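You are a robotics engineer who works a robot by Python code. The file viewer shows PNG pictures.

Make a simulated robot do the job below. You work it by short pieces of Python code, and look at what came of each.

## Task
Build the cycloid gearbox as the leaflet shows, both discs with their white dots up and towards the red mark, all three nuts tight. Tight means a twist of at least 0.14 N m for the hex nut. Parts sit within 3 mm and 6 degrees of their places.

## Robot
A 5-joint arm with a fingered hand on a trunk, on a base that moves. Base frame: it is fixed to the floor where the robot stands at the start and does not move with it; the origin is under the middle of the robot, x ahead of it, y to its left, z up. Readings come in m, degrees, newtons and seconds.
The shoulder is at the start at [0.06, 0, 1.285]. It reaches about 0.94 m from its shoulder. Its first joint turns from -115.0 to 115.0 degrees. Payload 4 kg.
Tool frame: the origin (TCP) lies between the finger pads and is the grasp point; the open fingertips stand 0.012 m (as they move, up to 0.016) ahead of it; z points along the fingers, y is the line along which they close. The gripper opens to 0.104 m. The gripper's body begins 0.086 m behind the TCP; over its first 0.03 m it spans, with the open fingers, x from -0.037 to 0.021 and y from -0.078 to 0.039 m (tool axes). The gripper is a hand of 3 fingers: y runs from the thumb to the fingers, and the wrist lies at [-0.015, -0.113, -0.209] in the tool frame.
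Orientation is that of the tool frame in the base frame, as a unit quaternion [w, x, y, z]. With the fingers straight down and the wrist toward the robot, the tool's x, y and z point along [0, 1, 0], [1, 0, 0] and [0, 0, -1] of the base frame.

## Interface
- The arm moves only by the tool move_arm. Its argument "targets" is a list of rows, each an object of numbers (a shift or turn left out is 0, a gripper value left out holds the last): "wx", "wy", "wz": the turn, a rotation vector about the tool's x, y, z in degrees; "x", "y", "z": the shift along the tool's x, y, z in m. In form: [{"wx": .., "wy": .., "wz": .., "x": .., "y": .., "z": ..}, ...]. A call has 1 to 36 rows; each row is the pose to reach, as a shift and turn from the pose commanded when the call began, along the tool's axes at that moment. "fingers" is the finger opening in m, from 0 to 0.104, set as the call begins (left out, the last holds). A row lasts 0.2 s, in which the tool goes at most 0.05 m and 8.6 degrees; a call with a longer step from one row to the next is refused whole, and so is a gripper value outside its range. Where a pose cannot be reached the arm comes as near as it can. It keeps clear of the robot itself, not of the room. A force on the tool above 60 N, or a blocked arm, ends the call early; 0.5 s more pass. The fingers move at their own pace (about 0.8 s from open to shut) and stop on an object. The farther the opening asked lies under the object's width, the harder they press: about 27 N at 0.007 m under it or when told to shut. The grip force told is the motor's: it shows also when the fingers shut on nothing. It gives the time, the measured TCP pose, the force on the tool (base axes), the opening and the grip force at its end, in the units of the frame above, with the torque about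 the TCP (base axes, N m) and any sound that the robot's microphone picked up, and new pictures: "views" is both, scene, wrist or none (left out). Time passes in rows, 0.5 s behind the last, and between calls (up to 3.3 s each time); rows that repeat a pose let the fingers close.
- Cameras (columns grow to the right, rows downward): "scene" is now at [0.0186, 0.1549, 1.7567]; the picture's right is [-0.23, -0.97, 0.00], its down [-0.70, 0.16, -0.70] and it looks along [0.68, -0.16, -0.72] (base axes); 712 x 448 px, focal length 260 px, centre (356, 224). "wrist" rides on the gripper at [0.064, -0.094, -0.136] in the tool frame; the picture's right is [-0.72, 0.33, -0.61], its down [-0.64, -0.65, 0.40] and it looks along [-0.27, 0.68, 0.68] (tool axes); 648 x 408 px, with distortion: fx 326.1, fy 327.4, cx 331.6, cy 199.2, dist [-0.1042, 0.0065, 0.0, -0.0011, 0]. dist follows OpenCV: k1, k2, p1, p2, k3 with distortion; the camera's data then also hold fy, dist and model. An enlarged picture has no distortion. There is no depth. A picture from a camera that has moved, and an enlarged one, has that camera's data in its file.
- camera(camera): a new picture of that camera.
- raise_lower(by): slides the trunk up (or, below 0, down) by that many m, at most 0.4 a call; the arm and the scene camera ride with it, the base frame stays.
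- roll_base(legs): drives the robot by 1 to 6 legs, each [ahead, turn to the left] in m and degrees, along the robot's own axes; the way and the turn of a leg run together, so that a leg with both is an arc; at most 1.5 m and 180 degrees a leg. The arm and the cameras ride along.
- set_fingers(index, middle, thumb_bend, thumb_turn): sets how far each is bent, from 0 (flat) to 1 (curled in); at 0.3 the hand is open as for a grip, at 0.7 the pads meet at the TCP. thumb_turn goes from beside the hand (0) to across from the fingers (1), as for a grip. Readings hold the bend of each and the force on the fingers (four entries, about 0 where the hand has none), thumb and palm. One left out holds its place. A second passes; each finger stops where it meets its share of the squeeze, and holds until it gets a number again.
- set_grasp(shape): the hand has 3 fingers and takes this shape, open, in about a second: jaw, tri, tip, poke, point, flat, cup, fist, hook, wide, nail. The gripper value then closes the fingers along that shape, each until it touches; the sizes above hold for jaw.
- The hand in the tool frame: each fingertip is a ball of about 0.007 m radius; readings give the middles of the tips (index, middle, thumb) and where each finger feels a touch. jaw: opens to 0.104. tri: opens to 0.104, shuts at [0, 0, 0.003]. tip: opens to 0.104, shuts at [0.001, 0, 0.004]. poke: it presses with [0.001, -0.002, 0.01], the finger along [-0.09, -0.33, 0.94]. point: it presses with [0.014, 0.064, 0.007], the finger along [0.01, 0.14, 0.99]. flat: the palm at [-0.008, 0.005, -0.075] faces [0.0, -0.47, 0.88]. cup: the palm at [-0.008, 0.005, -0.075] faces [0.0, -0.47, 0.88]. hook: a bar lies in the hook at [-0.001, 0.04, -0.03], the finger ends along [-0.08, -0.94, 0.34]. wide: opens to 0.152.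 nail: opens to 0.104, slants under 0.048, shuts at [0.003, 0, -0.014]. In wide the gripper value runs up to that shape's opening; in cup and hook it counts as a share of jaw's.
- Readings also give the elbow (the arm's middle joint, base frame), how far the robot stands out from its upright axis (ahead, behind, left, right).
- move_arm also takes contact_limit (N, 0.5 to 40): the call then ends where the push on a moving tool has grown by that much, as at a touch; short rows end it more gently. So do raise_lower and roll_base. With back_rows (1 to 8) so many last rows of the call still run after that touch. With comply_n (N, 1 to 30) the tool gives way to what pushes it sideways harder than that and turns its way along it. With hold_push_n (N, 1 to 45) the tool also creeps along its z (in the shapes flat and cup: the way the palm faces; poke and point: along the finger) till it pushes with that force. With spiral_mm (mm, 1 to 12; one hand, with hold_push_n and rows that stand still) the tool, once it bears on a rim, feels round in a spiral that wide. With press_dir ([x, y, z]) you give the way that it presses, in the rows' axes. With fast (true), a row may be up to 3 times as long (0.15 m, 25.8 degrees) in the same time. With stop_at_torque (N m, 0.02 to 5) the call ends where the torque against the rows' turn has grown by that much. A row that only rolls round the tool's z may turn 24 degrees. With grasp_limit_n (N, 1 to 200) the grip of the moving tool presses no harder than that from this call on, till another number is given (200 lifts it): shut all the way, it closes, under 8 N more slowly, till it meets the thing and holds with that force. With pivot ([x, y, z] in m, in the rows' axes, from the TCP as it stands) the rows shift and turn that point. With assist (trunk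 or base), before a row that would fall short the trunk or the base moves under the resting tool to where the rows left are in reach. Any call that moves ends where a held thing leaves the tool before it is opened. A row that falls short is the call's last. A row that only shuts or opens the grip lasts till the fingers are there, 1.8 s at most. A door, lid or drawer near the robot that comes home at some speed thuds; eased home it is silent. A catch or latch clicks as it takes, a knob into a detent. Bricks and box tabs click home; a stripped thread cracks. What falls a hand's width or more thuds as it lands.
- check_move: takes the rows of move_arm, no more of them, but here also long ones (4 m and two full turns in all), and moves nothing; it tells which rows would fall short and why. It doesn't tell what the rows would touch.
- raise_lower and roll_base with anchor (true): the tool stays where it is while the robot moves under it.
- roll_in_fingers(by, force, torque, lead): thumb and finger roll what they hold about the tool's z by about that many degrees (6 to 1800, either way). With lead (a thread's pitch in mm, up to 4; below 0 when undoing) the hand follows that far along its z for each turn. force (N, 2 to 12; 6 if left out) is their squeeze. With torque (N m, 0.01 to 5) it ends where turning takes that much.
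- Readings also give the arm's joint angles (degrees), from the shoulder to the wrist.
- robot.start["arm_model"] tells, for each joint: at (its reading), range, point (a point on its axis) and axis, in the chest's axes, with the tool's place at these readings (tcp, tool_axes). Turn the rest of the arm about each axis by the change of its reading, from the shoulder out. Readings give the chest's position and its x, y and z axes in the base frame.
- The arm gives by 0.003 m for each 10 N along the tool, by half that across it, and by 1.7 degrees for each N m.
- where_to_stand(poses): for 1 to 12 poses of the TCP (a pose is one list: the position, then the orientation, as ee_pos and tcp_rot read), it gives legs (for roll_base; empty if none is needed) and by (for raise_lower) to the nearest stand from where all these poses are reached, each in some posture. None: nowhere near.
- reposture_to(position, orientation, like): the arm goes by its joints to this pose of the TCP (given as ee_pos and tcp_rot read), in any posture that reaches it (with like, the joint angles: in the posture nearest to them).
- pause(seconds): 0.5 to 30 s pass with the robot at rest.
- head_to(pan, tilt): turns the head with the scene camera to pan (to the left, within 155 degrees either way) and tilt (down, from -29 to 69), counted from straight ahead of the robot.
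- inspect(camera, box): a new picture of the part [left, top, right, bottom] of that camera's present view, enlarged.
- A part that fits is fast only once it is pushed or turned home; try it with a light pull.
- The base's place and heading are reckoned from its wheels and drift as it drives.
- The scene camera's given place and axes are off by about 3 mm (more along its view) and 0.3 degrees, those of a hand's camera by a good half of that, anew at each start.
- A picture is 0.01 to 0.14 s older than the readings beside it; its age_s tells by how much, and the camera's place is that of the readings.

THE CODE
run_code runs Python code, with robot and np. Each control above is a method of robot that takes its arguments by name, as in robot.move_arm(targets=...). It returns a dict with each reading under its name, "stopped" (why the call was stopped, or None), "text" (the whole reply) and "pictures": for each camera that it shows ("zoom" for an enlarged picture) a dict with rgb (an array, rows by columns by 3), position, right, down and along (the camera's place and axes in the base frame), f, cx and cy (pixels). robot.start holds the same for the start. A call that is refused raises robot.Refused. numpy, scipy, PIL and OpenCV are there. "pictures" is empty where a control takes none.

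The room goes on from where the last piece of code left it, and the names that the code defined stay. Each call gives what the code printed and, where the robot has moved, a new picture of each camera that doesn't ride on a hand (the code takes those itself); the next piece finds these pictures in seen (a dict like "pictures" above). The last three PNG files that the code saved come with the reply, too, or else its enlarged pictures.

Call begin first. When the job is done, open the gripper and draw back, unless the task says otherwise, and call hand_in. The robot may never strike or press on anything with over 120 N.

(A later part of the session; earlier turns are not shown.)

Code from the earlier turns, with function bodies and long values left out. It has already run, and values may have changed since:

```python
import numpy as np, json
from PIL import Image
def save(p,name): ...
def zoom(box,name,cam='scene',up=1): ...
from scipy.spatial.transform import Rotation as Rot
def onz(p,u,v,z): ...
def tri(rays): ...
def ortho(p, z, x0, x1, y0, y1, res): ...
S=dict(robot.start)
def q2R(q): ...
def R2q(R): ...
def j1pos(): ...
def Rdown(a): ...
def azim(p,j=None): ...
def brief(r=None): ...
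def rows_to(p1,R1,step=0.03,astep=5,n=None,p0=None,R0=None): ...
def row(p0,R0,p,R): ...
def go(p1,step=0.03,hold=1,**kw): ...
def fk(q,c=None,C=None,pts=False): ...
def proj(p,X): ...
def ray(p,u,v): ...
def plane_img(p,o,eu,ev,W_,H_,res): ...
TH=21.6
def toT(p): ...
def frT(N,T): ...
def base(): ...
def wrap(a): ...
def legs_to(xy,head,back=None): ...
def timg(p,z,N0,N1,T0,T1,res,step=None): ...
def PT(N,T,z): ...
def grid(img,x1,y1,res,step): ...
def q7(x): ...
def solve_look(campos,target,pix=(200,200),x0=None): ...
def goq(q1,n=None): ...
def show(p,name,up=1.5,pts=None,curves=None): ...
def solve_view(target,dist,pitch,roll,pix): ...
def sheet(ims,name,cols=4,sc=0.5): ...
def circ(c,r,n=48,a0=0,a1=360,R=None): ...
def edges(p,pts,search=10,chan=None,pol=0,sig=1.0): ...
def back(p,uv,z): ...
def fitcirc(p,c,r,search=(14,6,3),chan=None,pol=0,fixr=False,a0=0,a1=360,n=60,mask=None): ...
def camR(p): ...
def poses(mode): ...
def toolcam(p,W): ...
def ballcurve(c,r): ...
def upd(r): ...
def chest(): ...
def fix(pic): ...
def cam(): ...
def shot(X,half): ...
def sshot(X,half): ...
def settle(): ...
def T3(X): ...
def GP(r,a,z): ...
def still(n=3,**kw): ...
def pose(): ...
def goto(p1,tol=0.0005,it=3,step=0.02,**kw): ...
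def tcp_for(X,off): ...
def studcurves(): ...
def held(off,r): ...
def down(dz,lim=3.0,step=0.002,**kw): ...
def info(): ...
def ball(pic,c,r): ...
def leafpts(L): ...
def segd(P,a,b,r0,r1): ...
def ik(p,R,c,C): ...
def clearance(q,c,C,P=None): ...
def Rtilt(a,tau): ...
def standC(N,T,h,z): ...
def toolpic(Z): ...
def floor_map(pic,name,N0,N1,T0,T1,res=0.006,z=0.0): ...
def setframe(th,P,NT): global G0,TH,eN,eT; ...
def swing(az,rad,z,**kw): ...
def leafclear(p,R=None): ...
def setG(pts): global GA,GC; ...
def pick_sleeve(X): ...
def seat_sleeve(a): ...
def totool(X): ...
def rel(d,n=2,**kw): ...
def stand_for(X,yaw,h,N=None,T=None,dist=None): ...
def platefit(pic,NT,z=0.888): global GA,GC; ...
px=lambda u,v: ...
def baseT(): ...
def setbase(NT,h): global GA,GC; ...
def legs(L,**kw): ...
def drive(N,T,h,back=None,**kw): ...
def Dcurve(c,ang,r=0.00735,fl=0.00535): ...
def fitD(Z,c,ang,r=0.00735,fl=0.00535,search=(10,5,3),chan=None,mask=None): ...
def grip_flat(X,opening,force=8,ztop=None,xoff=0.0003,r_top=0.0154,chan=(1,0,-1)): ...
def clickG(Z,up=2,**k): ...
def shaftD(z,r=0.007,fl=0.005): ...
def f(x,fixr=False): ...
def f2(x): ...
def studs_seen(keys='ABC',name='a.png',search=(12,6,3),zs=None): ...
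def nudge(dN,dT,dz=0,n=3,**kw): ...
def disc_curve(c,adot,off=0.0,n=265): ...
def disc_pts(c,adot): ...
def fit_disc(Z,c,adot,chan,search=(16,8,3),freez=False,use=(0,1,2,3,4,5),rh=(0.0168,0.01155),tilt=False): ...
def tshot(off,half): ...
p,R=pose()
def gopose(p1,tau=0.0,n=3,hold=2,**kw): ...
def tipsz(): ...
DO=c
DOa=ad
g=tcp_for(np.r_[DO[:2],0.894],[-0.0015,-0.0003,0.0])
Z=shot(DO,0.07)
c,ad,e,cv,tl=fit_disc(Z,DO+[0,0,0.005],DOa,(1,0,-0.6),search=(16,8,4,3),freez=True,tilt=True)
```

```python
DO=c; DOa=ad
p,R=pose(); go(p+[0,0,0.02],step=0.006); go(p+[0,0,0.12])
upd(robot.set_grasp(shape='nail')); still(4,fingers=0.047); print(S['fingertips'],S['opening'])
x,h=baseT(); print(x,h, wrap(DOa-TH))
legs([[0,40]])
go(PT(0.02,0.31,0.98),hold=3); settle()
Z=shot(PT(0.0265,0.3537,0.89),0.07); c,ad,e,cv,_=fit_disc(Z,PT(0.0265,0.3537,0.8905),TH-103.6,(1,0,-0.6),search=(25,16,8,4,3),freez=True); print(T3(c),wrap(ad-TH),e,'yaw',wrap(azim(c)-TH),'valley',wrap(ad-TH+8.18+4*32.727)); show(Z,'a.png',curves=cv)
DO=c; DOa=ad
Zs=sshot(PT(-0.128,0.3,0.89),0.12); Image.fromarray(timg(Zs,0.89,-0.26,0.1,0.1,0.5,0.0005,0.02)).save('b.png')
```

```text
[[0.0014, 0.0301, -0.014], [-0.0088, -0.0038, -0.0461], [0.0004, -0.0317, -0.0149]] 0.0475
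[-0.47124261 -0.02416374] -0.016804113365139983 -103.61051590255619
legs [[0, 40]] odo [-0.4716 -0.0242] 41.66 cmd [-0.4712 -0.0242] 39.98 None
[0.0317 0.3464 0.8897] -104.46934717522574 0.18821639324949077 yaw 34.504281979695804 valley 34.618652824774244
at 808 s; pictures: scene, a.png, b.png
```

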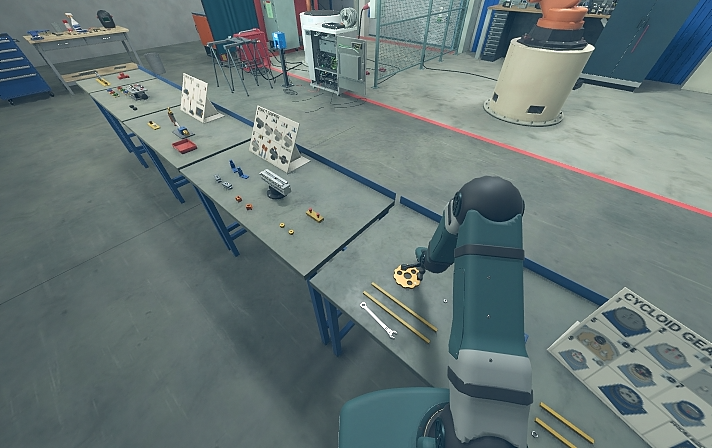

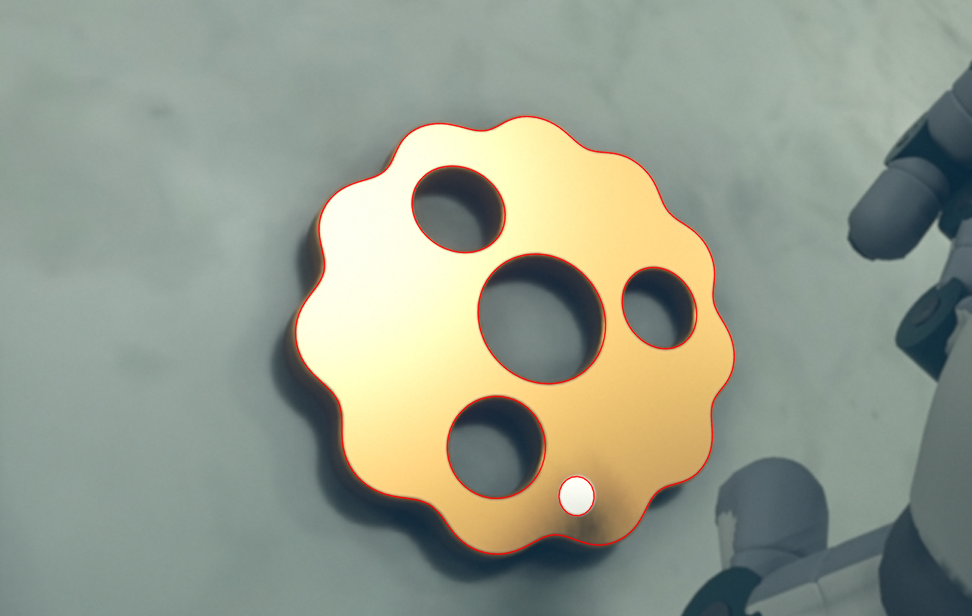

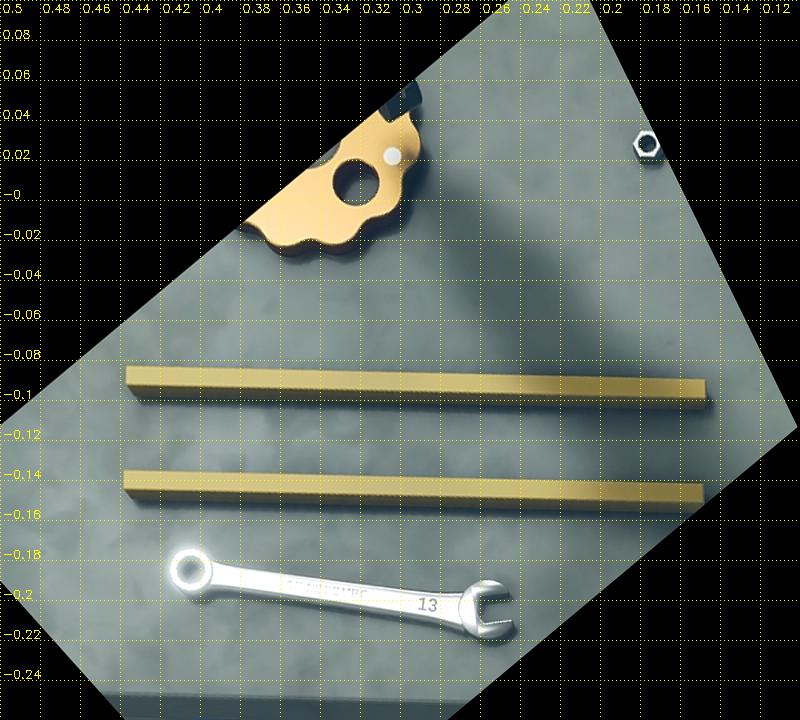

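```python
av=np.radians(DOa+8.18+4*32.727+180); web=DO+0.0343*np.array([np.cos(av),np.sin(av),0])
still(4,fingers=0.046); ft=np.array(S['fingertips']); print(ft)
mid=(ft[0]+ft[2])/2+[0.0007,0,0]
g=tcp_for(np.r_[web[:2],0.903],mid)
goto(g+[0,0,0.02],it=1); goto(g,it=2); settle(); info()
Z=shot(web,0.06); c,ad,e,cv,_=fit_disc(Z,DO,DOa,(1,0,-0.6),search=(8,4,3),freez=True); t=totool(c); print(t.round(4),e)
rel([t[0]-mid[0],t[1]-0.0343-mid[1],0],3)
r=down(0.022,lim=2,step=0.001); info(); print(S['fingertips'],S.get('touch'),tipsz())
Z=shot(web,0.06); show(Z,'a.png')
```

```text
[[ 0.0014  0.0301 -0.014 ]
 [-0.0088 -0.0038 -0.0461]
 [ 0.001  -0.0316 -0.015 ]]
t814 TCP [0.0061 0.3257 0.8895] yawT 33.99 tilt [ 0.09 -0.01] F [-0.8, 0.3, -0.1] T [0.01, -0.01, 0.01] op 0.0462 gf 0.0 ff [0.0, 0.0, 0.0, 0.0, 0.0, 0.0] | stops so far: 1
[ 0.0032  0.0338 -0.0005] 0.21423687847923864
t819 TCP [0.0048 0.326  0.8734] yawT 34.06 tilt [0.23 0.04] F [0.3, 0.4, 0.9] T [0.03, -0.03, -0.03] op 0.0462 gf 0.1 ff [1.3, 0.1, 0.0, 0.1, 0.0, 0.0] | stops so far: 1
stopped in row 18: touch
[[0.0014, 0.0301, -0.014], [-0.0088, -0.0038, -0.0461], [0.001, -0.0316, -0.015]] [[0.0037, 0.027, -0.0056], None, None] [0.8874, 0.9194, 0.8883]
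at 819 s; pictures: scene, a.png
```

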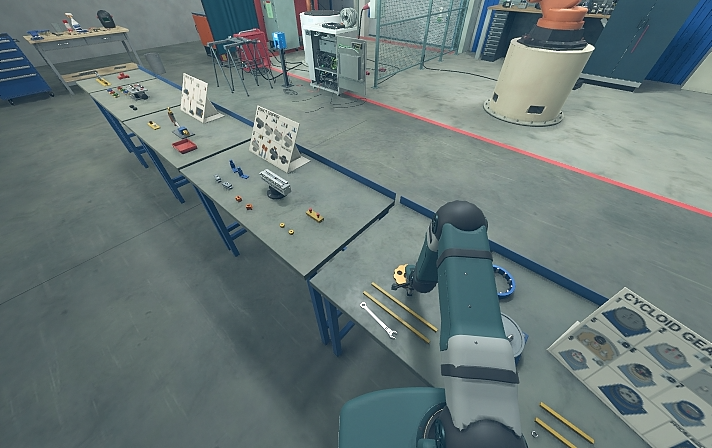

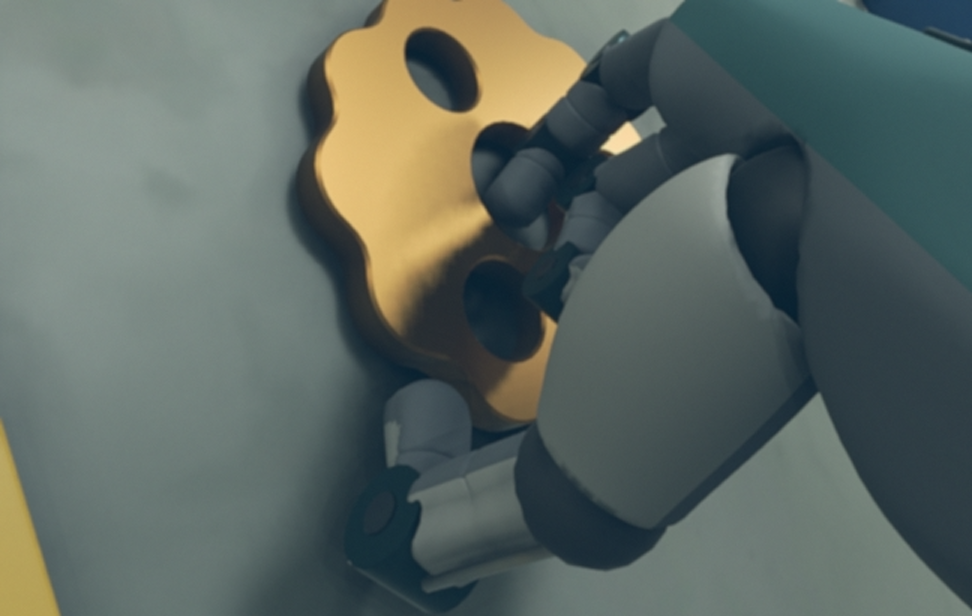

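```python
r=upd(robot.move_arm(targets=[dict(x=0.0)]*4,hold_push_n=4)); info()
r=upd(robot.move_arm(targets=[dict(x=0.0)]*10,fingers=0.0,grasp_limit_n=20,hold_push_n=4)); info(); print(S['fingertips'],S.get('touch'),tipsz())
c,ad=DO,DOa
for k in range(3):
    r=upd(robot.move_arm(targets=[dict(z=-0.001),dict(z=-0.002)]+[dict(z=-0.003)]*3)); info(); print(S['fingertips'],S.get('touch'),tipsz())
    Z=shot(DO,0.07); c,ad,e,cv,tl=fit_disc(Z,c,ad,(1,0,-0.6),search=(12,8,4,3),freez=True,tilt=True); print('   disc',totool(c).round(4),T3(c),round(wrap(ad-TH),2),round(e,2),tl.round(2))
    if r['stopped']: break
show(Z,'a.png',curves=cv)
```

```text
t820 TCP [0.005  0.3262 0.8731] yawT 34.06 tilt [0.24 0.06] F [-1.2, -0.4, 5.7] T [0.0, 0.04, 0.03] op 0.0459 gf 0.0 ff [2.2, 0.0, 0.1, 0.1, 3.2, 0.0] | stops so far: 1
t822 TCP [0.0044 0.3276 0.8732] yawT 34.17 tilt [0.22 0.09] F [0.2, 0.7, 4.1] T [0.05, 0.03, 0.02] op 0.0307 gf 20.1 ff [19.6, 0.0, 0.0, 0.1, 17.4, 0.1] | stops so far: 1
[[0.0015, 0.0213, -0.0145], [-0.0091, -0.0033, -0.0583], [0.0018, -0.0247, -0.0139]] [[-0.0008, 0.0176, -0.0086], None, [0.004, -0.0197, -0.0088]] [0.8878, 0.9315, 0.8871]
t824 TCP [0.0041 0.3273 0.8727] yawT 34.17 tilt [ 0.23 -0.04] F [-1.0, -0.4, -2.2] T [0.05, -0.01, 0.02] op 0.0297 gf 19.6 ff [17.3, 0.0, 0.0, 0.0, 18.3, 0.0] | stops so far: 1
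[[0.0019, 0.0222, -0.0139], [-0.0089, -0.003, -0.0575], [0.0018, -0.0247, -0.0139]] [[-0.0005, 0.0174, -0.0089], None, [0.0029, -0.0199, -0.0092]] [0.8866, 0.9302, 0.8866]
   disc [ 0.0006  0.0331 -0.0164] [0.0312 0.3463 0.8891] -106.6 0.19 [-0.28 -0.12]
t825 TCP [0.0034 0.3272 0.8751] yawT 34.07 tilt [ 0.32 -0.1 ] F [-0.8, -1.0, -3.9] T [-0.01, 0.03, 0.03] op 0.0288 gf 20.3 ff [15.8, 0.1, 0.0, 0.1, 16.7, 0.0] | stops so far: 1
[[0.0019, 0.0222, -0.0139], [-0.0089, -0.003, -0.0575], [0.0018, -0.0247, -0.0139]] [[-0.0013, 0.017, -0.009], None, [0.0023, -0.0193, -0.0097]] [0.889, 0.9326, 0.8891]
   disc [ 0.0004  0.0333 -0.0154] [0.0309 0.3461 0.8905] -107.08 0.19 [-1.26  0.44]
t826 TCP [0.0041 0.3267 0.8782] yawT 34.05 tilt [ 0.22 -0.22] F [0.3, 0.0, -5.2] T [-0.05, 0.05, 0.01] op 0.029 gf 19.9 ff [17.5, 0.1, 0.1, 0.0, 17.9, 0.0] | stops so far: 1
[[0.0019, 0.0222, -0.0139], [-0.0089, -0.003, -0.0575], [0.0018, -0.0247, -0.0139]] [[-0.0005, 0.0166, -0.0093], None, [0.0038, -0.0199, -0.0081]] [0.892, 0.9356, 0.8922]
   disc [ 0.0003  0.0338 -0.0143] [0.032  0.3459 0.8923] -107.29 0.24 [-2.82  1.24]
at 826 s; pictures: scene, a.png
```

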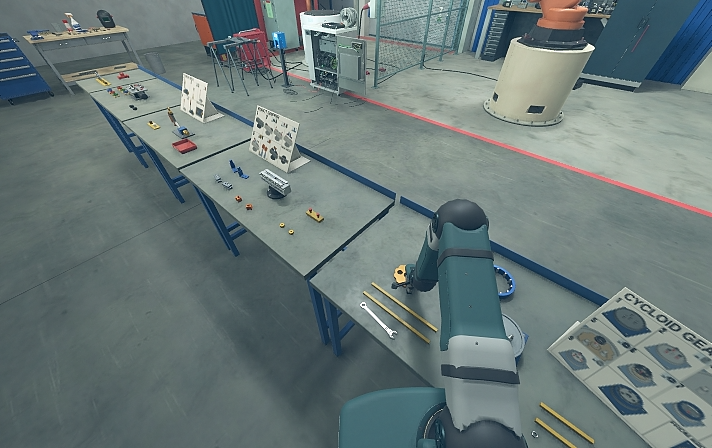

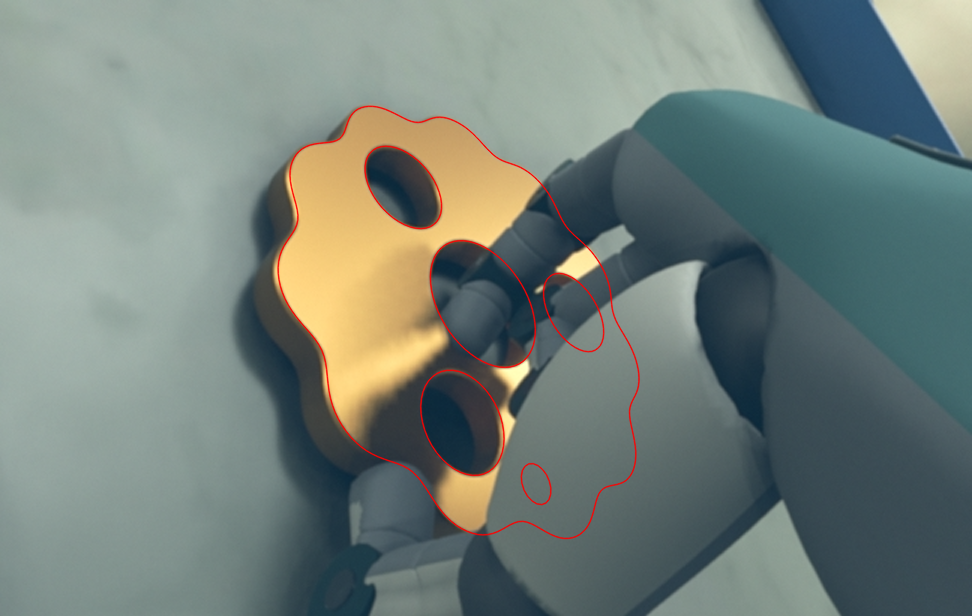

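```python
def track(c,ad,name=None,chan=(1,0,-0.6)):
    Z=shot(c,0.07); c,ad,e,cv,tl=fit_disc(Z,c,ad,chan,search=(14,8,4,3),freez=True,tilt=True); print('   disc',totool(c).round(4),T3(c),round(wrap(ad-TH),2),round(e,2),tl.round(2))
    if name: show(Z,name,curves=cv)
    return c,ad
for k in range(3):
    r=upd(robot.move_arm(targets=[dict(z=-0.001),dict(z=-0.002)]+[dict(z=-0.003)]*3)); info(); print(S['fingertips'],S.get('touch'))
    c,ad=track(c+[0,0,0.002],ad,'a.png')
    if r['stopped']: break
if not r['stopped']:
    upd(robot.pause(seconds=3)); info(); c,ad=track(c,ad,'a.png')
```

```text
t827 TCP [0.0035 0.3268 0.8821] yawT 34.07 tilt [ 0.32 -0.35] F [-1.0, 0.8, -5.6] T [-0.08, 0.16, 0.02] op 0.0291 gf 19.9 ff [18.7, 0.0, 0.0, 0.0, 18.0, 0.0] | stops so far: 1
[[0.0013, 0.0221, -0.0118], [-0.0089, -0.003, -0.0575], [0.0018, -0.0247, -0.0139]] [[0.0012, 0.0183, -0.0104], None, [0.0049, -0.0199, -0.0081]]
   disc [ 0.0002  0.0341 -0.0133] [0.0317 0.346  0.8951] -107.68 0.24 [-4.81  1.69]
t828 TCP [0.0042 0.3261 0.8851] yawT 34.05 tilt [ 0.24 -0.41] F [-0.4, -0.7, -6.4] T [-0.1, 0.13, 0.0] op 0.0285 gf 20.0 ff [17.4, 0.0, 0.1, 0.1, 19.0, 0.0] | stops so far: 1
[[0.0013, 0.0221, -0.0118], [-0.0089, -0.003, -0.0575], [0.0018, -0.0247, -0.0139]] [[0.001, 0.0184, -0.0089], None, [0.0055, -0.02, -0.0079]]
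   disc [ 0.0002  0.034  -0.0123] [0.0323 0.3454 0.8971] -107.59 0.27 [-6.99  1.53]
t829 TCP [0.0048 0.3276 0.8881] yawT 34.07 tilt [ 0.28 -0.27] F [0.8, 0.0, -5.1] T [-0.06, 0.11, 0.0] op 0.0285 gf 20.1 ff [16.8, 0.0, 0.1, 0.0, 20.5, 0.1] | stops so far: 1
[[0.0013, 0.0221, -0.0118], [-0.0089, -0.003, -0.0575], [0.0018, -0.0247, -0.0139]] [[0.0013, 0.0179, -0.0091], None, [0.0043, -0.02, -0.0082]]
   disc [ 0.      0.0341 -0.0104] [0.033  0.3467 0.8983] -107.88 0.32 [-7.98  3.01]
t832 TCP [0.0041 0.3272 0.8874] yawT 34.07 tilt [ 0.28 -0.34] F [0.5, 1.4, -4.5] T [-0.04, 0.1, -0.02] op 0.0284 gf 20.3 ff [17.6, 0.0, 0.0, 0.0, 20.9, 0.1] | stops so far: 1
   disc [-0.0001  0.0341 -0.0103] [0.0325 0.3462 0.8975] -107.94 0.31 [-7.86  3.16]
at 832 s; pictures: scene, a.png
```

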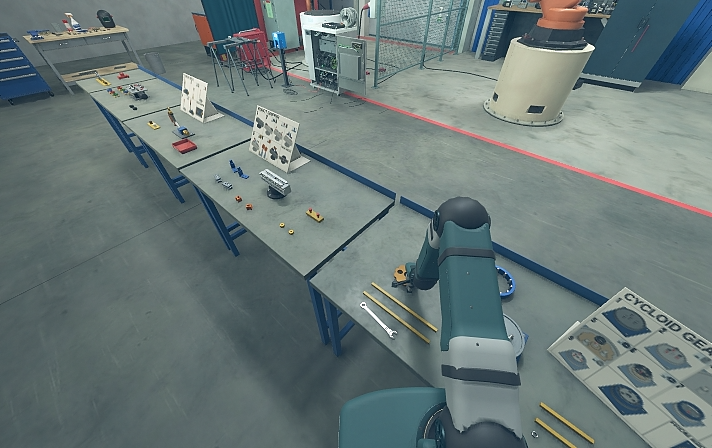

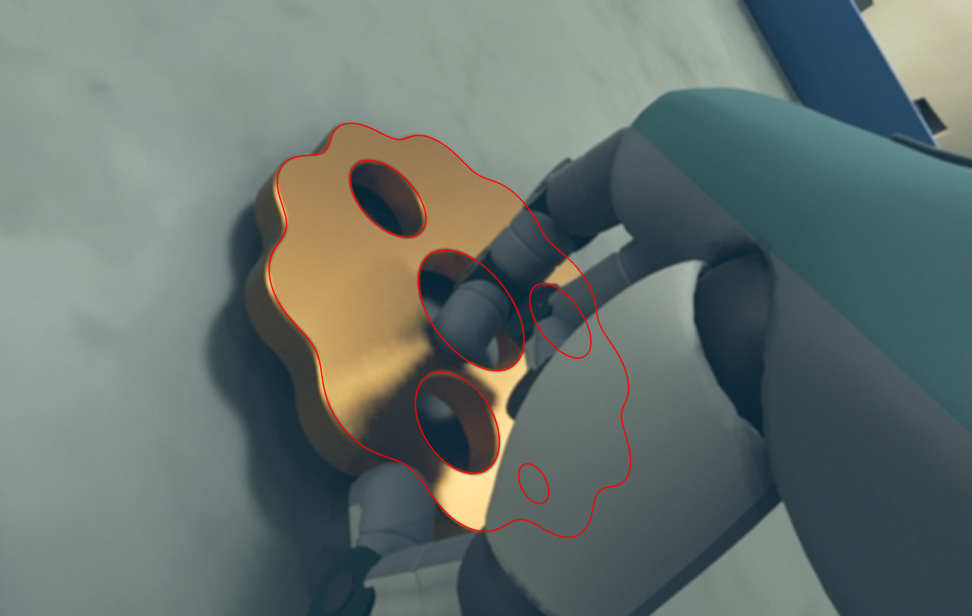

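```python
still(4,fingers=0.0,grasp_limit_n=27); info(); c,ad=track(c,ad,'a.png')
for k in range(3):
    r=upd(robot.move_arm(targets=[dict(z=-0.001),dict(z=-0.002)]+[dict(z=-0.003)]*3)); info(); print(S['fingertips'],S.get('touch'))
    c,ad=track(c+[0,0,0.002],ad,'a.png')
    if r['stopped']: break
```

```text
t833 TCP [0.0042 0.3272 0.8872] yawT 34.12 tilt [ 0.24 -0.41] F [0.0, -0.6, -5.8] T [-0.13, 0.13, 0.02] op 0.0284 gf 27.3 ff [24.3, 0.1, 0.0, 0.1, 24.4, 0.1] | stops so far: 1
   disc [-0.      0.0334 -0.0105] [0.032  0.3459 0.8975] -107.29 0.27 [-7.99  1.49]
t834 TCP [0.0037 0.3275 0.8903] yawT 34.12 tilt [ 0.24 -0.41] F [-1.0, 0.5, -5.5] T [-0.16, 0.18, 0.0] op 0.0285 gf 27.0 ff [25.0, 0.0, 0.1, 0.0, 24.2, 0.1] | stops so far: 1
[[0.0023, 0.0211, -0.0136], [-0.0089, -0.003, -0.0575], [0.0007, -0.0248, -0.0147]] [[0.0007, 0.0171, -0.007], None, [0.0049, -0.0212, -0.0072]]
   disc [-0.0001  0.0334 -0.0095] [0.0315 0.3462 0.8995] -107.23 0.3 [-9.11  1.96]
t835 TCP [0.0036 0.3267 0.8928] yawT 34.12 tilt [ 0.24 -0.41] F [0.2, -0.3, -6.1] T [-0.15, 0.14, 0.03] op 0.0285 gf 27.4 ff [25.1, 0.1, 0.0, 0.0, 24.2, 0.1] | stops so far: 1
[[0.0023, 0.0211, -0.0136], [-0.0089, -0.003, -0.0575], [0.0007, -0.0248, -0.0147]] [[0.0014, 0.017, -0.0065], None, [0.0047, -0.0209, -0.0072]]
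   disc [ 0.0001  0.0333 -0.0094] [0.0312 0.3455 0.902 ] -107.09 0.31 [-9.21  2.01]
t836 TCP [0.0028 0.3266 0.8978] yawT 34.07 tilt [ 0.29 -0.31] F [0.6, -0.2, -6.8] T [-0.13, 0.15, -0.02] op 0.0285 gf 27.1 ff [25.3, 0.0, 0.1, 0.1, 24.3, 0.1] | stops so far: 1
[[0.0023, 0.0211, -0.0136], [-0.0089, -0.003, -0.0575], [0.0007, -0.0248, -0.0147]] [[0.0011, 0.0168, -0.0072], None, [0.0048, -0.02, -0.0069]]
   disc [ 0.0001  0.0333 -0.0092] [0.0304 0.3454 0.9068] -107.07 0.32 [-9.28  2.12]
at 836 s; pictures: scene, a.png
```

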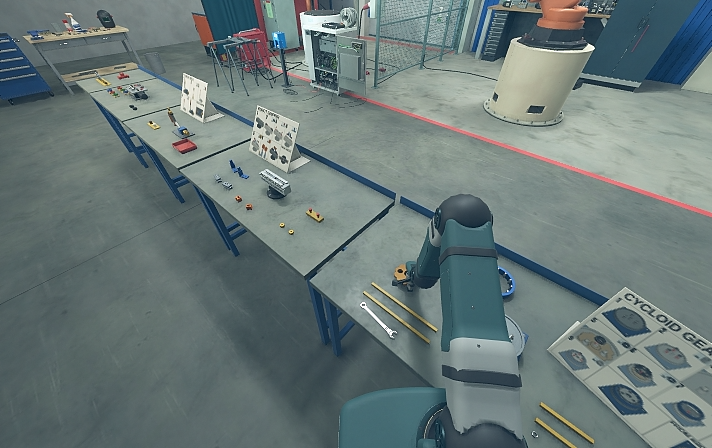

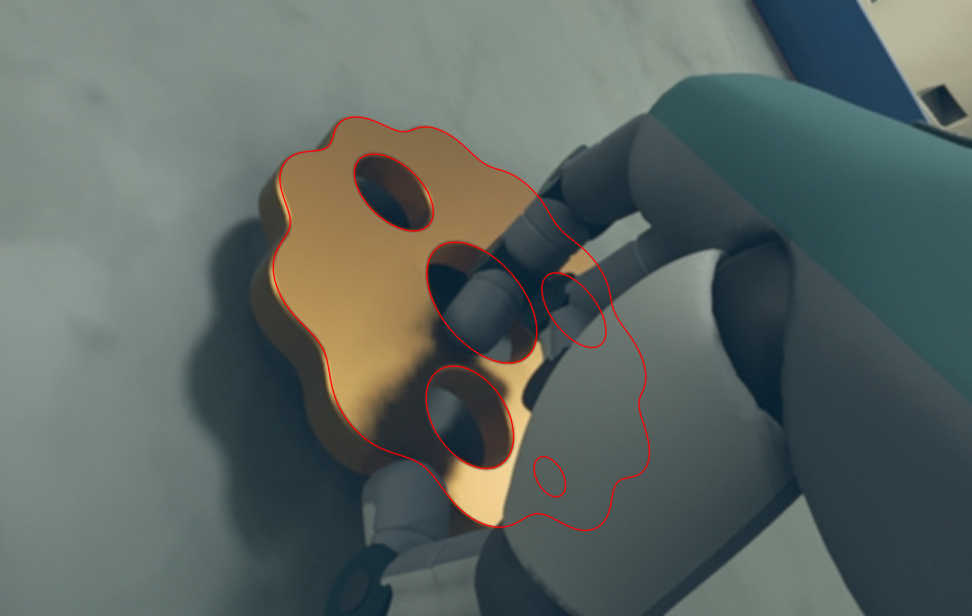

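```python
DOFF=totool(c)
p,R=pose(); go(p+[0,0,0.03],step=0.005,hold=1); info()
def tcp_tilt(X,off,tau):
    p=np.array(X,float)
    for _ in range(3): p=np.array(X)-Rtilt(azim(p),tau)@np.array(off)
    return p
def gosmooth(p1,tau=0.0,step=0.008,hold=2,**kw):
    p0,R0=pose(); p1=np.array(p1); t0=np.degrees(Rot.from_matrix(Rdown(azim(p0)).T@R0).as_rotvec()); 
    n=int(min(34,max(2,np.ceil(np.linalg.norm(p1-p0)/step),np.ceil(abs(tau-t0[0])/1.5)))); rows=[]
    for k in range(1,n+1):
        s_=k/n; s_=0.5*s_+0.5*(3*s_**2-2*s_**3); p=p0+(p1-p0)*s_
        rows.append(row(p0,R0,p,Rdown(azim(p))@Rot.from_rotvec(np.radians(t0*(1-s_)+np.array([tau,0,0])*s_)).as_matrix()))
    return upd(robot.move_arm(targets=rows+[rows[-1]]*hold,**kw))
g=tcp_tilt(PT(-0.119,0.30,0.925),DOFF,-9.0)
print(robot.check_move(targets=[row(*pose(),g-[0,0,0.02],Rtilt(azim(g),-9))])['text'][:300])
r=gosmooth(g,-9.0); info()
p,R=pose(); c,ad=track(p+R@DOFF,ad+7,'a.png'); show(cam(),'b.png')
```

```text
t838 TCP [0.0034 0.3271 0.9284] yawT 34.22 tilt [0.21 0.44] F [0.5, -0.4, -5.8] T [-0.16, 0.12, 0.0] op 0.0285 gf 26.7 ff [25.4, 0.0, 0.0, 0.0, 24.8, 0.0] | stops so far: 1
every row is in reach
fingertips at the last pose, as now bent (base frame): [[-0.328, 0.048, 0.907], [-0.336, 0.018, 0.948], [-0.353, 0.011, 0.901]]
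t842 TCP [-0.142   0.2785  0.9105] yawT 41.02 tilt [-0.19  8.64] F [-0.1, -0.1, -5.5] T [-0.15, 0.11, -0.02] op 0.0284 gf 26.4 ff [25.4, 0.1, 0.0, 0.1, 25.9, 0.1] | stops so far: 1
   disc [-0.0002  0.0332 -0.0078] [-0.118   0.2992  0.9232] -101.33 0.23 [-2.43 -1.79]
at 842 s; pictures: scene, a.png, b.png
```

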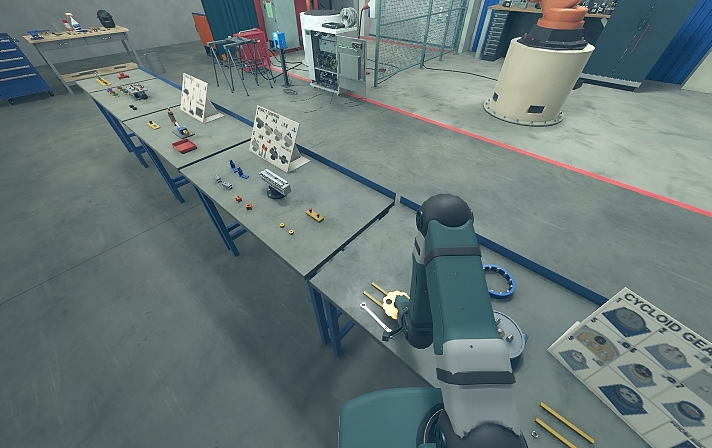

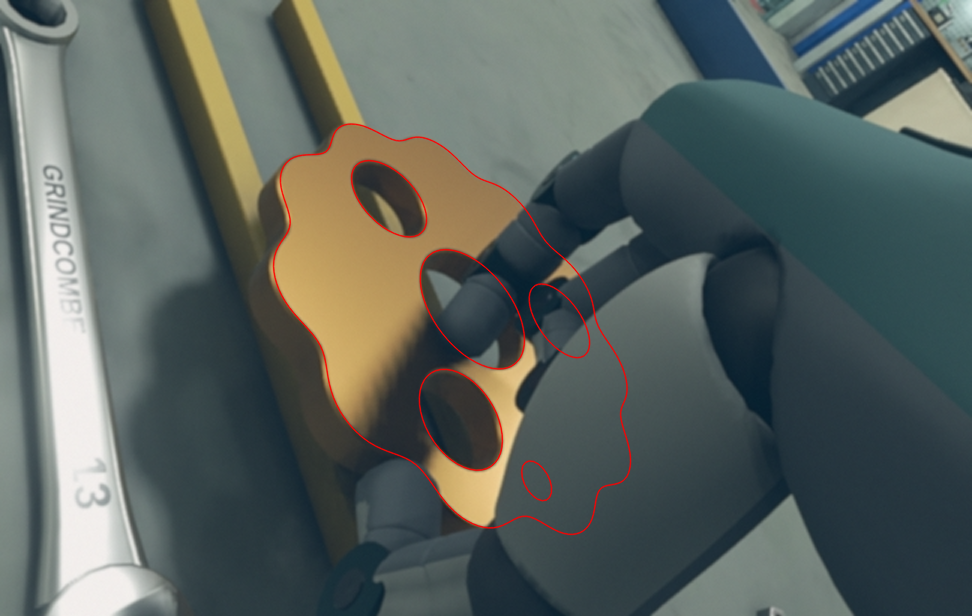

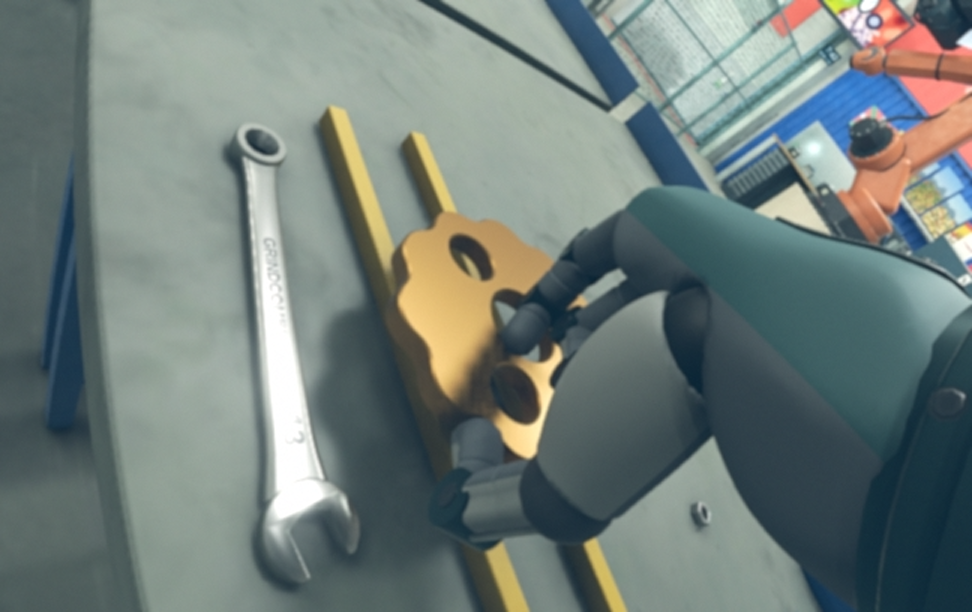

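```python
W=cam(); print([T3(onz(W,u/1.5,v/1.5,0.893)) for u,v in ((335,115),(416,140),(500,570),(600,575))])
r=down(0.028,lim=4.0,step=0.0015); info()
r=upd(robot.move_arm(targets=[dict(x=0.0)]*5,hold_push_n=1)); info()
p,R=pose(); c,ad=track(p+R@DOFF,ad,'a.png')
```

```text
[array([-0.1459,  0.4302,  0.893 ]), array([-0.0954,  0.4287,  0.893 ]), array([-0.1491,  0.2216,  0.893 ]), array([-0.0994,  0.1972,  0.893 ])]
t846 TCP [-0.1419  0.2768  0.8903] yawT 41.00 tilt [-0.27  9.04] F [0.5, -0.6, -4.1] T [0.0, 0.04, -0.02] op 0.028 gf 27.1 ff [28.1, 0.0, 0.1, 0.0, 29.3, 0.1] | stops so far: 1
stopped in row 17: touch
t848 TCP [-0.1431  0.2776  0.8915] yawT 41.01 tilt [-0.19  8.97] F [0.1, -0.1, -4.9] T [-0.03, 0.06, -0.04] op 0.028 gf 27.0 ff [28.0, 0.1, 0.0, 0.1, 28.9, 0.1] | stops so far: 1
   disc [ 0.0003  0.0325 -0.0072] [-0.1199  0.2982  0.9037] -99.83 0.25 [-0.95  3.01]
at 847 s; pictures: scene, a.png
```

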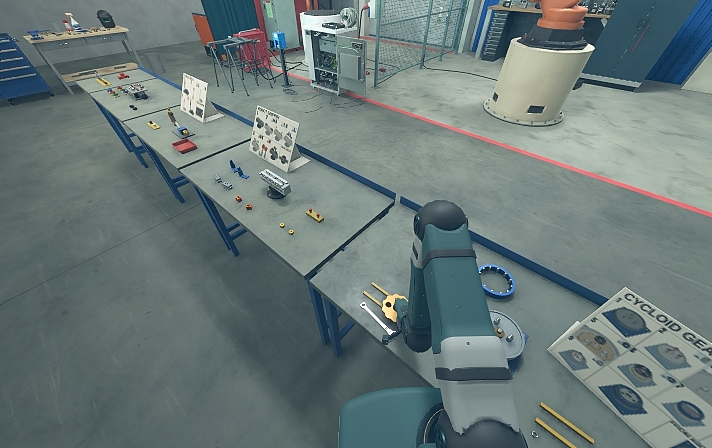

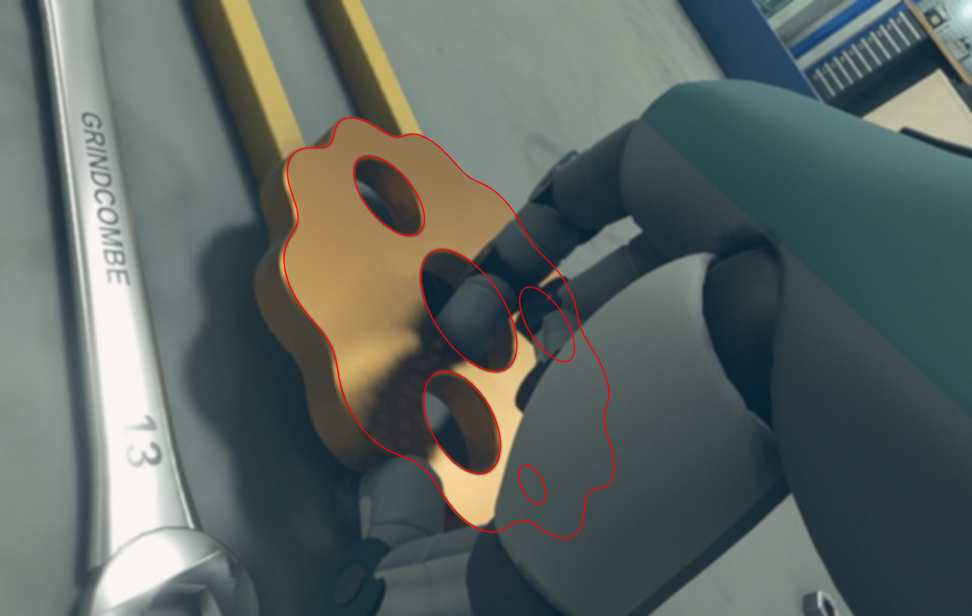

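```python
def lower_until(fz=-1.0,step=0.001,maxd=0.008):
    d=0
    while d<maxd:
        p,R=pose(); rel(R.T@[0,0,-step],3); d+=step
        if S['wrist_force'][2]>fz or S['stopped']: break
    info()
lower_until(-0.8)
p,R=pose(); c,ad=track(p+R@DOFF,ad)
still(5,fingers=0.046); info()
r=down(-0.03,lim=4,step=0.003); info()
gosmooth(PT(-0.11,0.27,0.99),0,step=0.02); settle()
Z=shot(c,0.07); c,ad,e,cv,tl=fit_disc(Z,c,ad,(1,0,-0.6),search=(16,8,4,3),freez=True,tilt=True); print(T3(c),wrap(ad-TH),e,tl,'yaw',wrap(azim(c)-TH),'lobe',wrap(ad-TH+8.18+4*32.727)); show(Z,'a.png',curves=cv); DO=c; DOa=ad
```

```text
t851 TCP [-0.1422  0.2776  0.8886] yawT 41.11 tilt [-0.27  9.48] F [-0.7, -0.5, 0.4] T [0.1, -0.11, 0.02] op 0.0277 gf 27.9 ff [27.4, 0.0, 0.0, 0.0, 33.0, 0.1] | stops so far: 1
   disc [ 0.0005  0.0324 -0.0083] [-0.1195  0.298   0.9021] -99.96 0.21 [-0.12 -0.05]
t854 TCP [-0.1422  0.2789  0.8903] yawT 41.32 tilt [-0.42 10.28] F [-0.2, 0.2, 0.0] T [0.02, 0.01, -0.01] op 0.0477 gf 0.0 ff [0.1, 0.1, 0.0, 0.0, 0.0, 0.0] | stops so far: 1
t856 TCP [-0.1419  0.2776  0.916 ] yawT 41.26 tilt [-0.44  8.76] F [0.0, 0.7, 0.5] T [0.03, -0.01, 0.0] op 0.0477 gf 0.2 ff [0.0, 0.0, 0.1, 0.0, 0.0, 0.0] | stops so far: 1
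[-0.1187  0.2992  0.9015] -100.75262821884976 0.16199698992020856 [-0.12483807  0.04156064] yaw 40.8008524361841 lobe 38.33537178115023
at 859 s; pictures: scene, a.png
```

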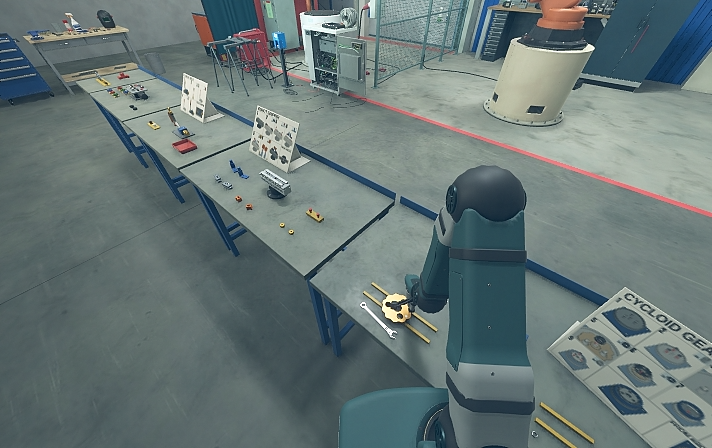

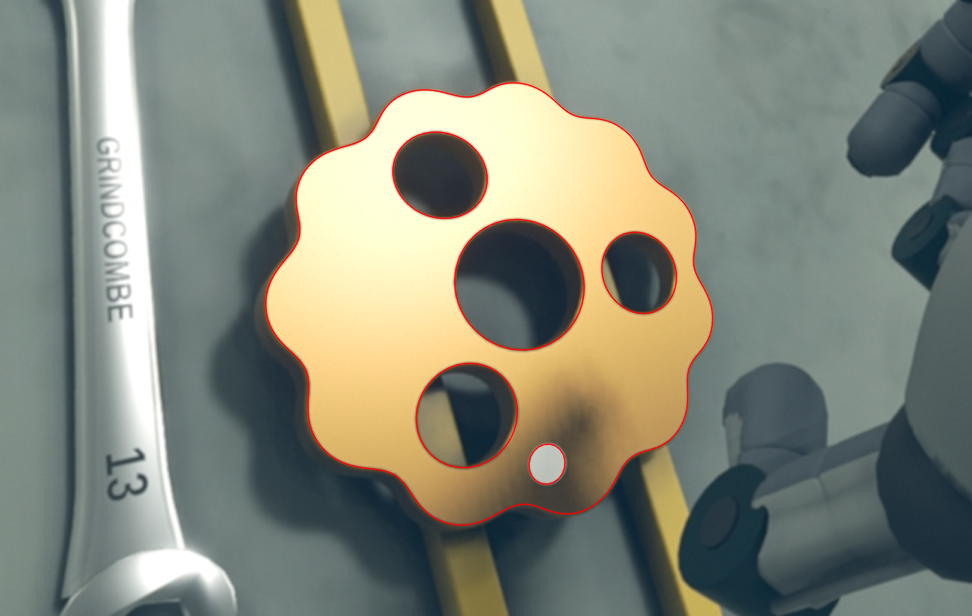

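```python
upd(robot.set_grasp(shape='wide')); still(5,fingers=0.122)
def wide_grip(DO,DOa,chan,depth=0.0055,force=22):
    g=tcp_for(np.r_[DO[:2],DO[2]+0.012],[-0.0012,-0.0003,0.0])
    gosmooth(g+[0,0,0.02],-0.6,step=0.02); gopose(g,-0.6); gopose(g,-0.6,n=1); settle()
    c,ad=track(DO,DOa,chan=chan); t=totool(c); rel([t[0]+0.0012,t[1]+0.0003-t[2]*0.0,0],3)
    dz=pose()[0][2]-(c[2]-depth+0.002)
    r=down(dz,lim=2,step=0.0015); info(); print(tipsz(),S.get('touch'))
    if r['stopped']: return None
    r=still(10,fingers=0.08,grasp_limit_n=force); info(); print(S['fingertips'],S.get('touch'),tipsz())
    c,ad=track(c,ad,chan=chan)
    for k in range(3):
        r=upd(robot.move_arm(targets=[dict(z=-0.001),dict(z=-0.0025)]+[dict(z=-0.004)]*3)); info(); print(S['fingertips'],S.get('touch'))
        c,ad=track(c+[0,0,0.003],ad,'a.png',chan=chan)
        if r['stopped']: return None
    return c,ad
res=wide_grip(DO,DOa,(1,0,-0.6))
```

```text
disc [-0.0014 -0.0008  0.0108] [-0.1184  0.2996  0.9022] -100.82 0.25 [-0.36 -0.02]
t869 TCP [-0.1206  0.2998  0.8983] yawT 41.05 tilt [-0.02  0.88] F [-0.9, -0.4, -0.2] T [0.02, -0.01, 0.03] op 0.1224 gf 0.0 ff [0.1, 0.0, 0.0, 0.1, 0.1, 0.1] | stops so far: 1
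[0.9021, 0.9001, 0.9007] [[0.0009, 0.0159, -0.0085], None, [0.0017, -0.0195, -0.0119]]
t872 TCP [-0.1195  0.3012  0.9005] yawT 40.99 tilt [0.02 0.99] F [0.3, 3.2, 4.3] T [-0.03, 0.03, 0.0] op 0.1002 gf 22.0 ff [14.6, 9.5, 0.0, 0.1, 23.0, 0.1] | stops so far: 1
[[0.0071, 0.0568, 0.0023], [-0.0118, 0.0588, 0.0027], [0.0002, -0.0585, 0.0019]] [[0.0047, 0.0526, 0.0002], [-0.0101, 0.0552, 0.0031], [0.0004, -0.0534, -0.0011]] [0.8992, 0.8988, 0.8976]
   disc [-0.0018 -0.0007 -0.0017] [-0.1188  0.2994  0.9022] -100.84 0.27 [-0.19 -0.  ]
t873 TCP [-0.1199  0.3001  0.9017] yawT 41.01 tilt [-0.    0.76] F [0.5, 0.2, -4.1] T [-0.06, 0.09, -0.01] op 0.1021 gf 21.8 ff [13.4, 9.6, 0.1, 0.0, 22.6, 0.0] | stops so far: 1
[[0.0071, 0.0568, 0.0023], [-0.0117, 0.059, 0.0028], [0.0009, -0.0588, 0.002]] [[0.0052, 0.0528, 0.0014], [-0.01, 0.0549, 0.0035], [-0.0003, -0.0538, -0.0003]]
   disc [-0.0018 -0.001  -0.0007] [-0.1195  0.298   0.9024] -101.12 0.26 [-0.15 -0.02]
t874 TCP [-0.119   0.2999  0.9041] yawT 40.94 tilt [-0.04  0.84] F [-0.8, 0.1, -5.0] T [-0.05, 0.04, 0.0] op 0.1011 gf 22.0 ff [12.7, 9.2, 0.0, 0.0, 21.2, 0.1] | stops so far: 1
[[0.0071, 0.0559, 0.005], [-0.0113, 0.0585, 0.004], [0.0009, -0.0588, 0.002]] [[0.0053, 0.0519, 0.0022], [-0.0098, 0.0539, 0.0036], [0.0005, -0.0537, 0.0029]]
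   disc [-0.0019 -0.0019  0.0007] [-0.1192  0.2973  0.9034] -101.03 0.36 [ 0.54 -1.59]
t876 TCP [-0.119   0.3005  0.9126] yawT 41.19 tilt [-0.11  0.39] F [2.5, 0.5, 2.0] T [-0.25, 0.13, 0.06] op 0.0764 gf 13.3 ff [8.4, 4.8, 0.0, 0.0, 14.5, 0.0] | stops so far: 1
[[0.0058, 0.0422, 0.0057], [-0.0112, 0.0461, 0.004], [-0.0019, -0.0362, 0.0045]] [[0.0039, 0.0376, 0.0056], [-0.0099, 0.041, 0.0047], [-0.0006, -0.0374, 0.0119]]
   disc [-0.0019 -0.0005  0.0118] [-0.1181  0.2988  0.9008] -99.14 2.05 [2.8  6.49]
at 875 s; pictures: scene, a.png
```

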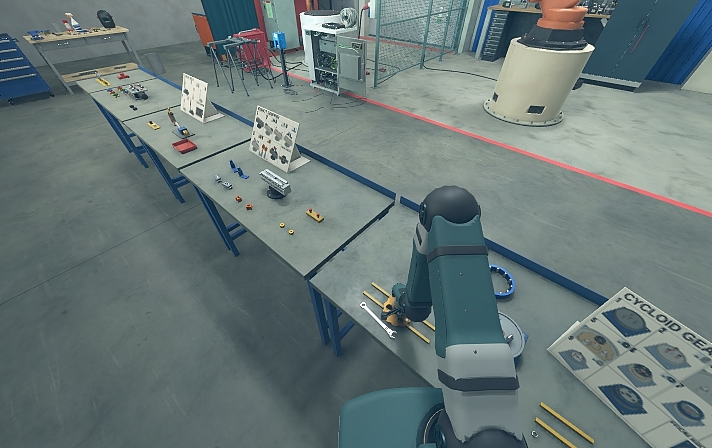

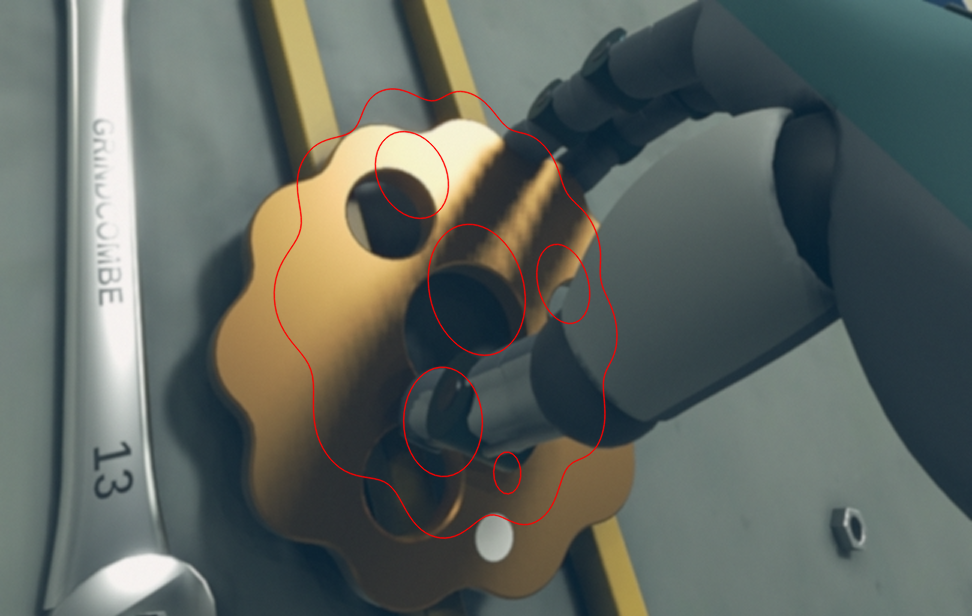

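```python
Z=shot(PT(-0.13,0.29,0.90),0.08); show(Z,'a.png'); show(cam(),'b.png'); Zs=sshot(PT(-0.13,0.29,0.90),0.09); show(Zs,'c.png'); print(S['text'][-400:])
```

```text
-0.2]
elbow: [-0.3762, -0.0467, 1.4813]
joints allow a turn about the tool's z of: [0.0, 0.0]
trunk travel left (down, up): [-0.831, 0.159]
robot x, y, heading: [-0.583, -0.3421, 54.2]
stands out: [0.552, 0.286, 0.326, 0.326]
chest position: [-0.5855, -0.3413, 1.3173]
chest axes: [[0.5911, 0.8066, -0.0001], [-0.8066, 0.5911, 0.0001], [0.0001, 0.0, 1.0]]
head pan, tilt: [0.0, 45.0]
stops so far: 1
at 875 s; pictures: a.png, b.png, c.png
```

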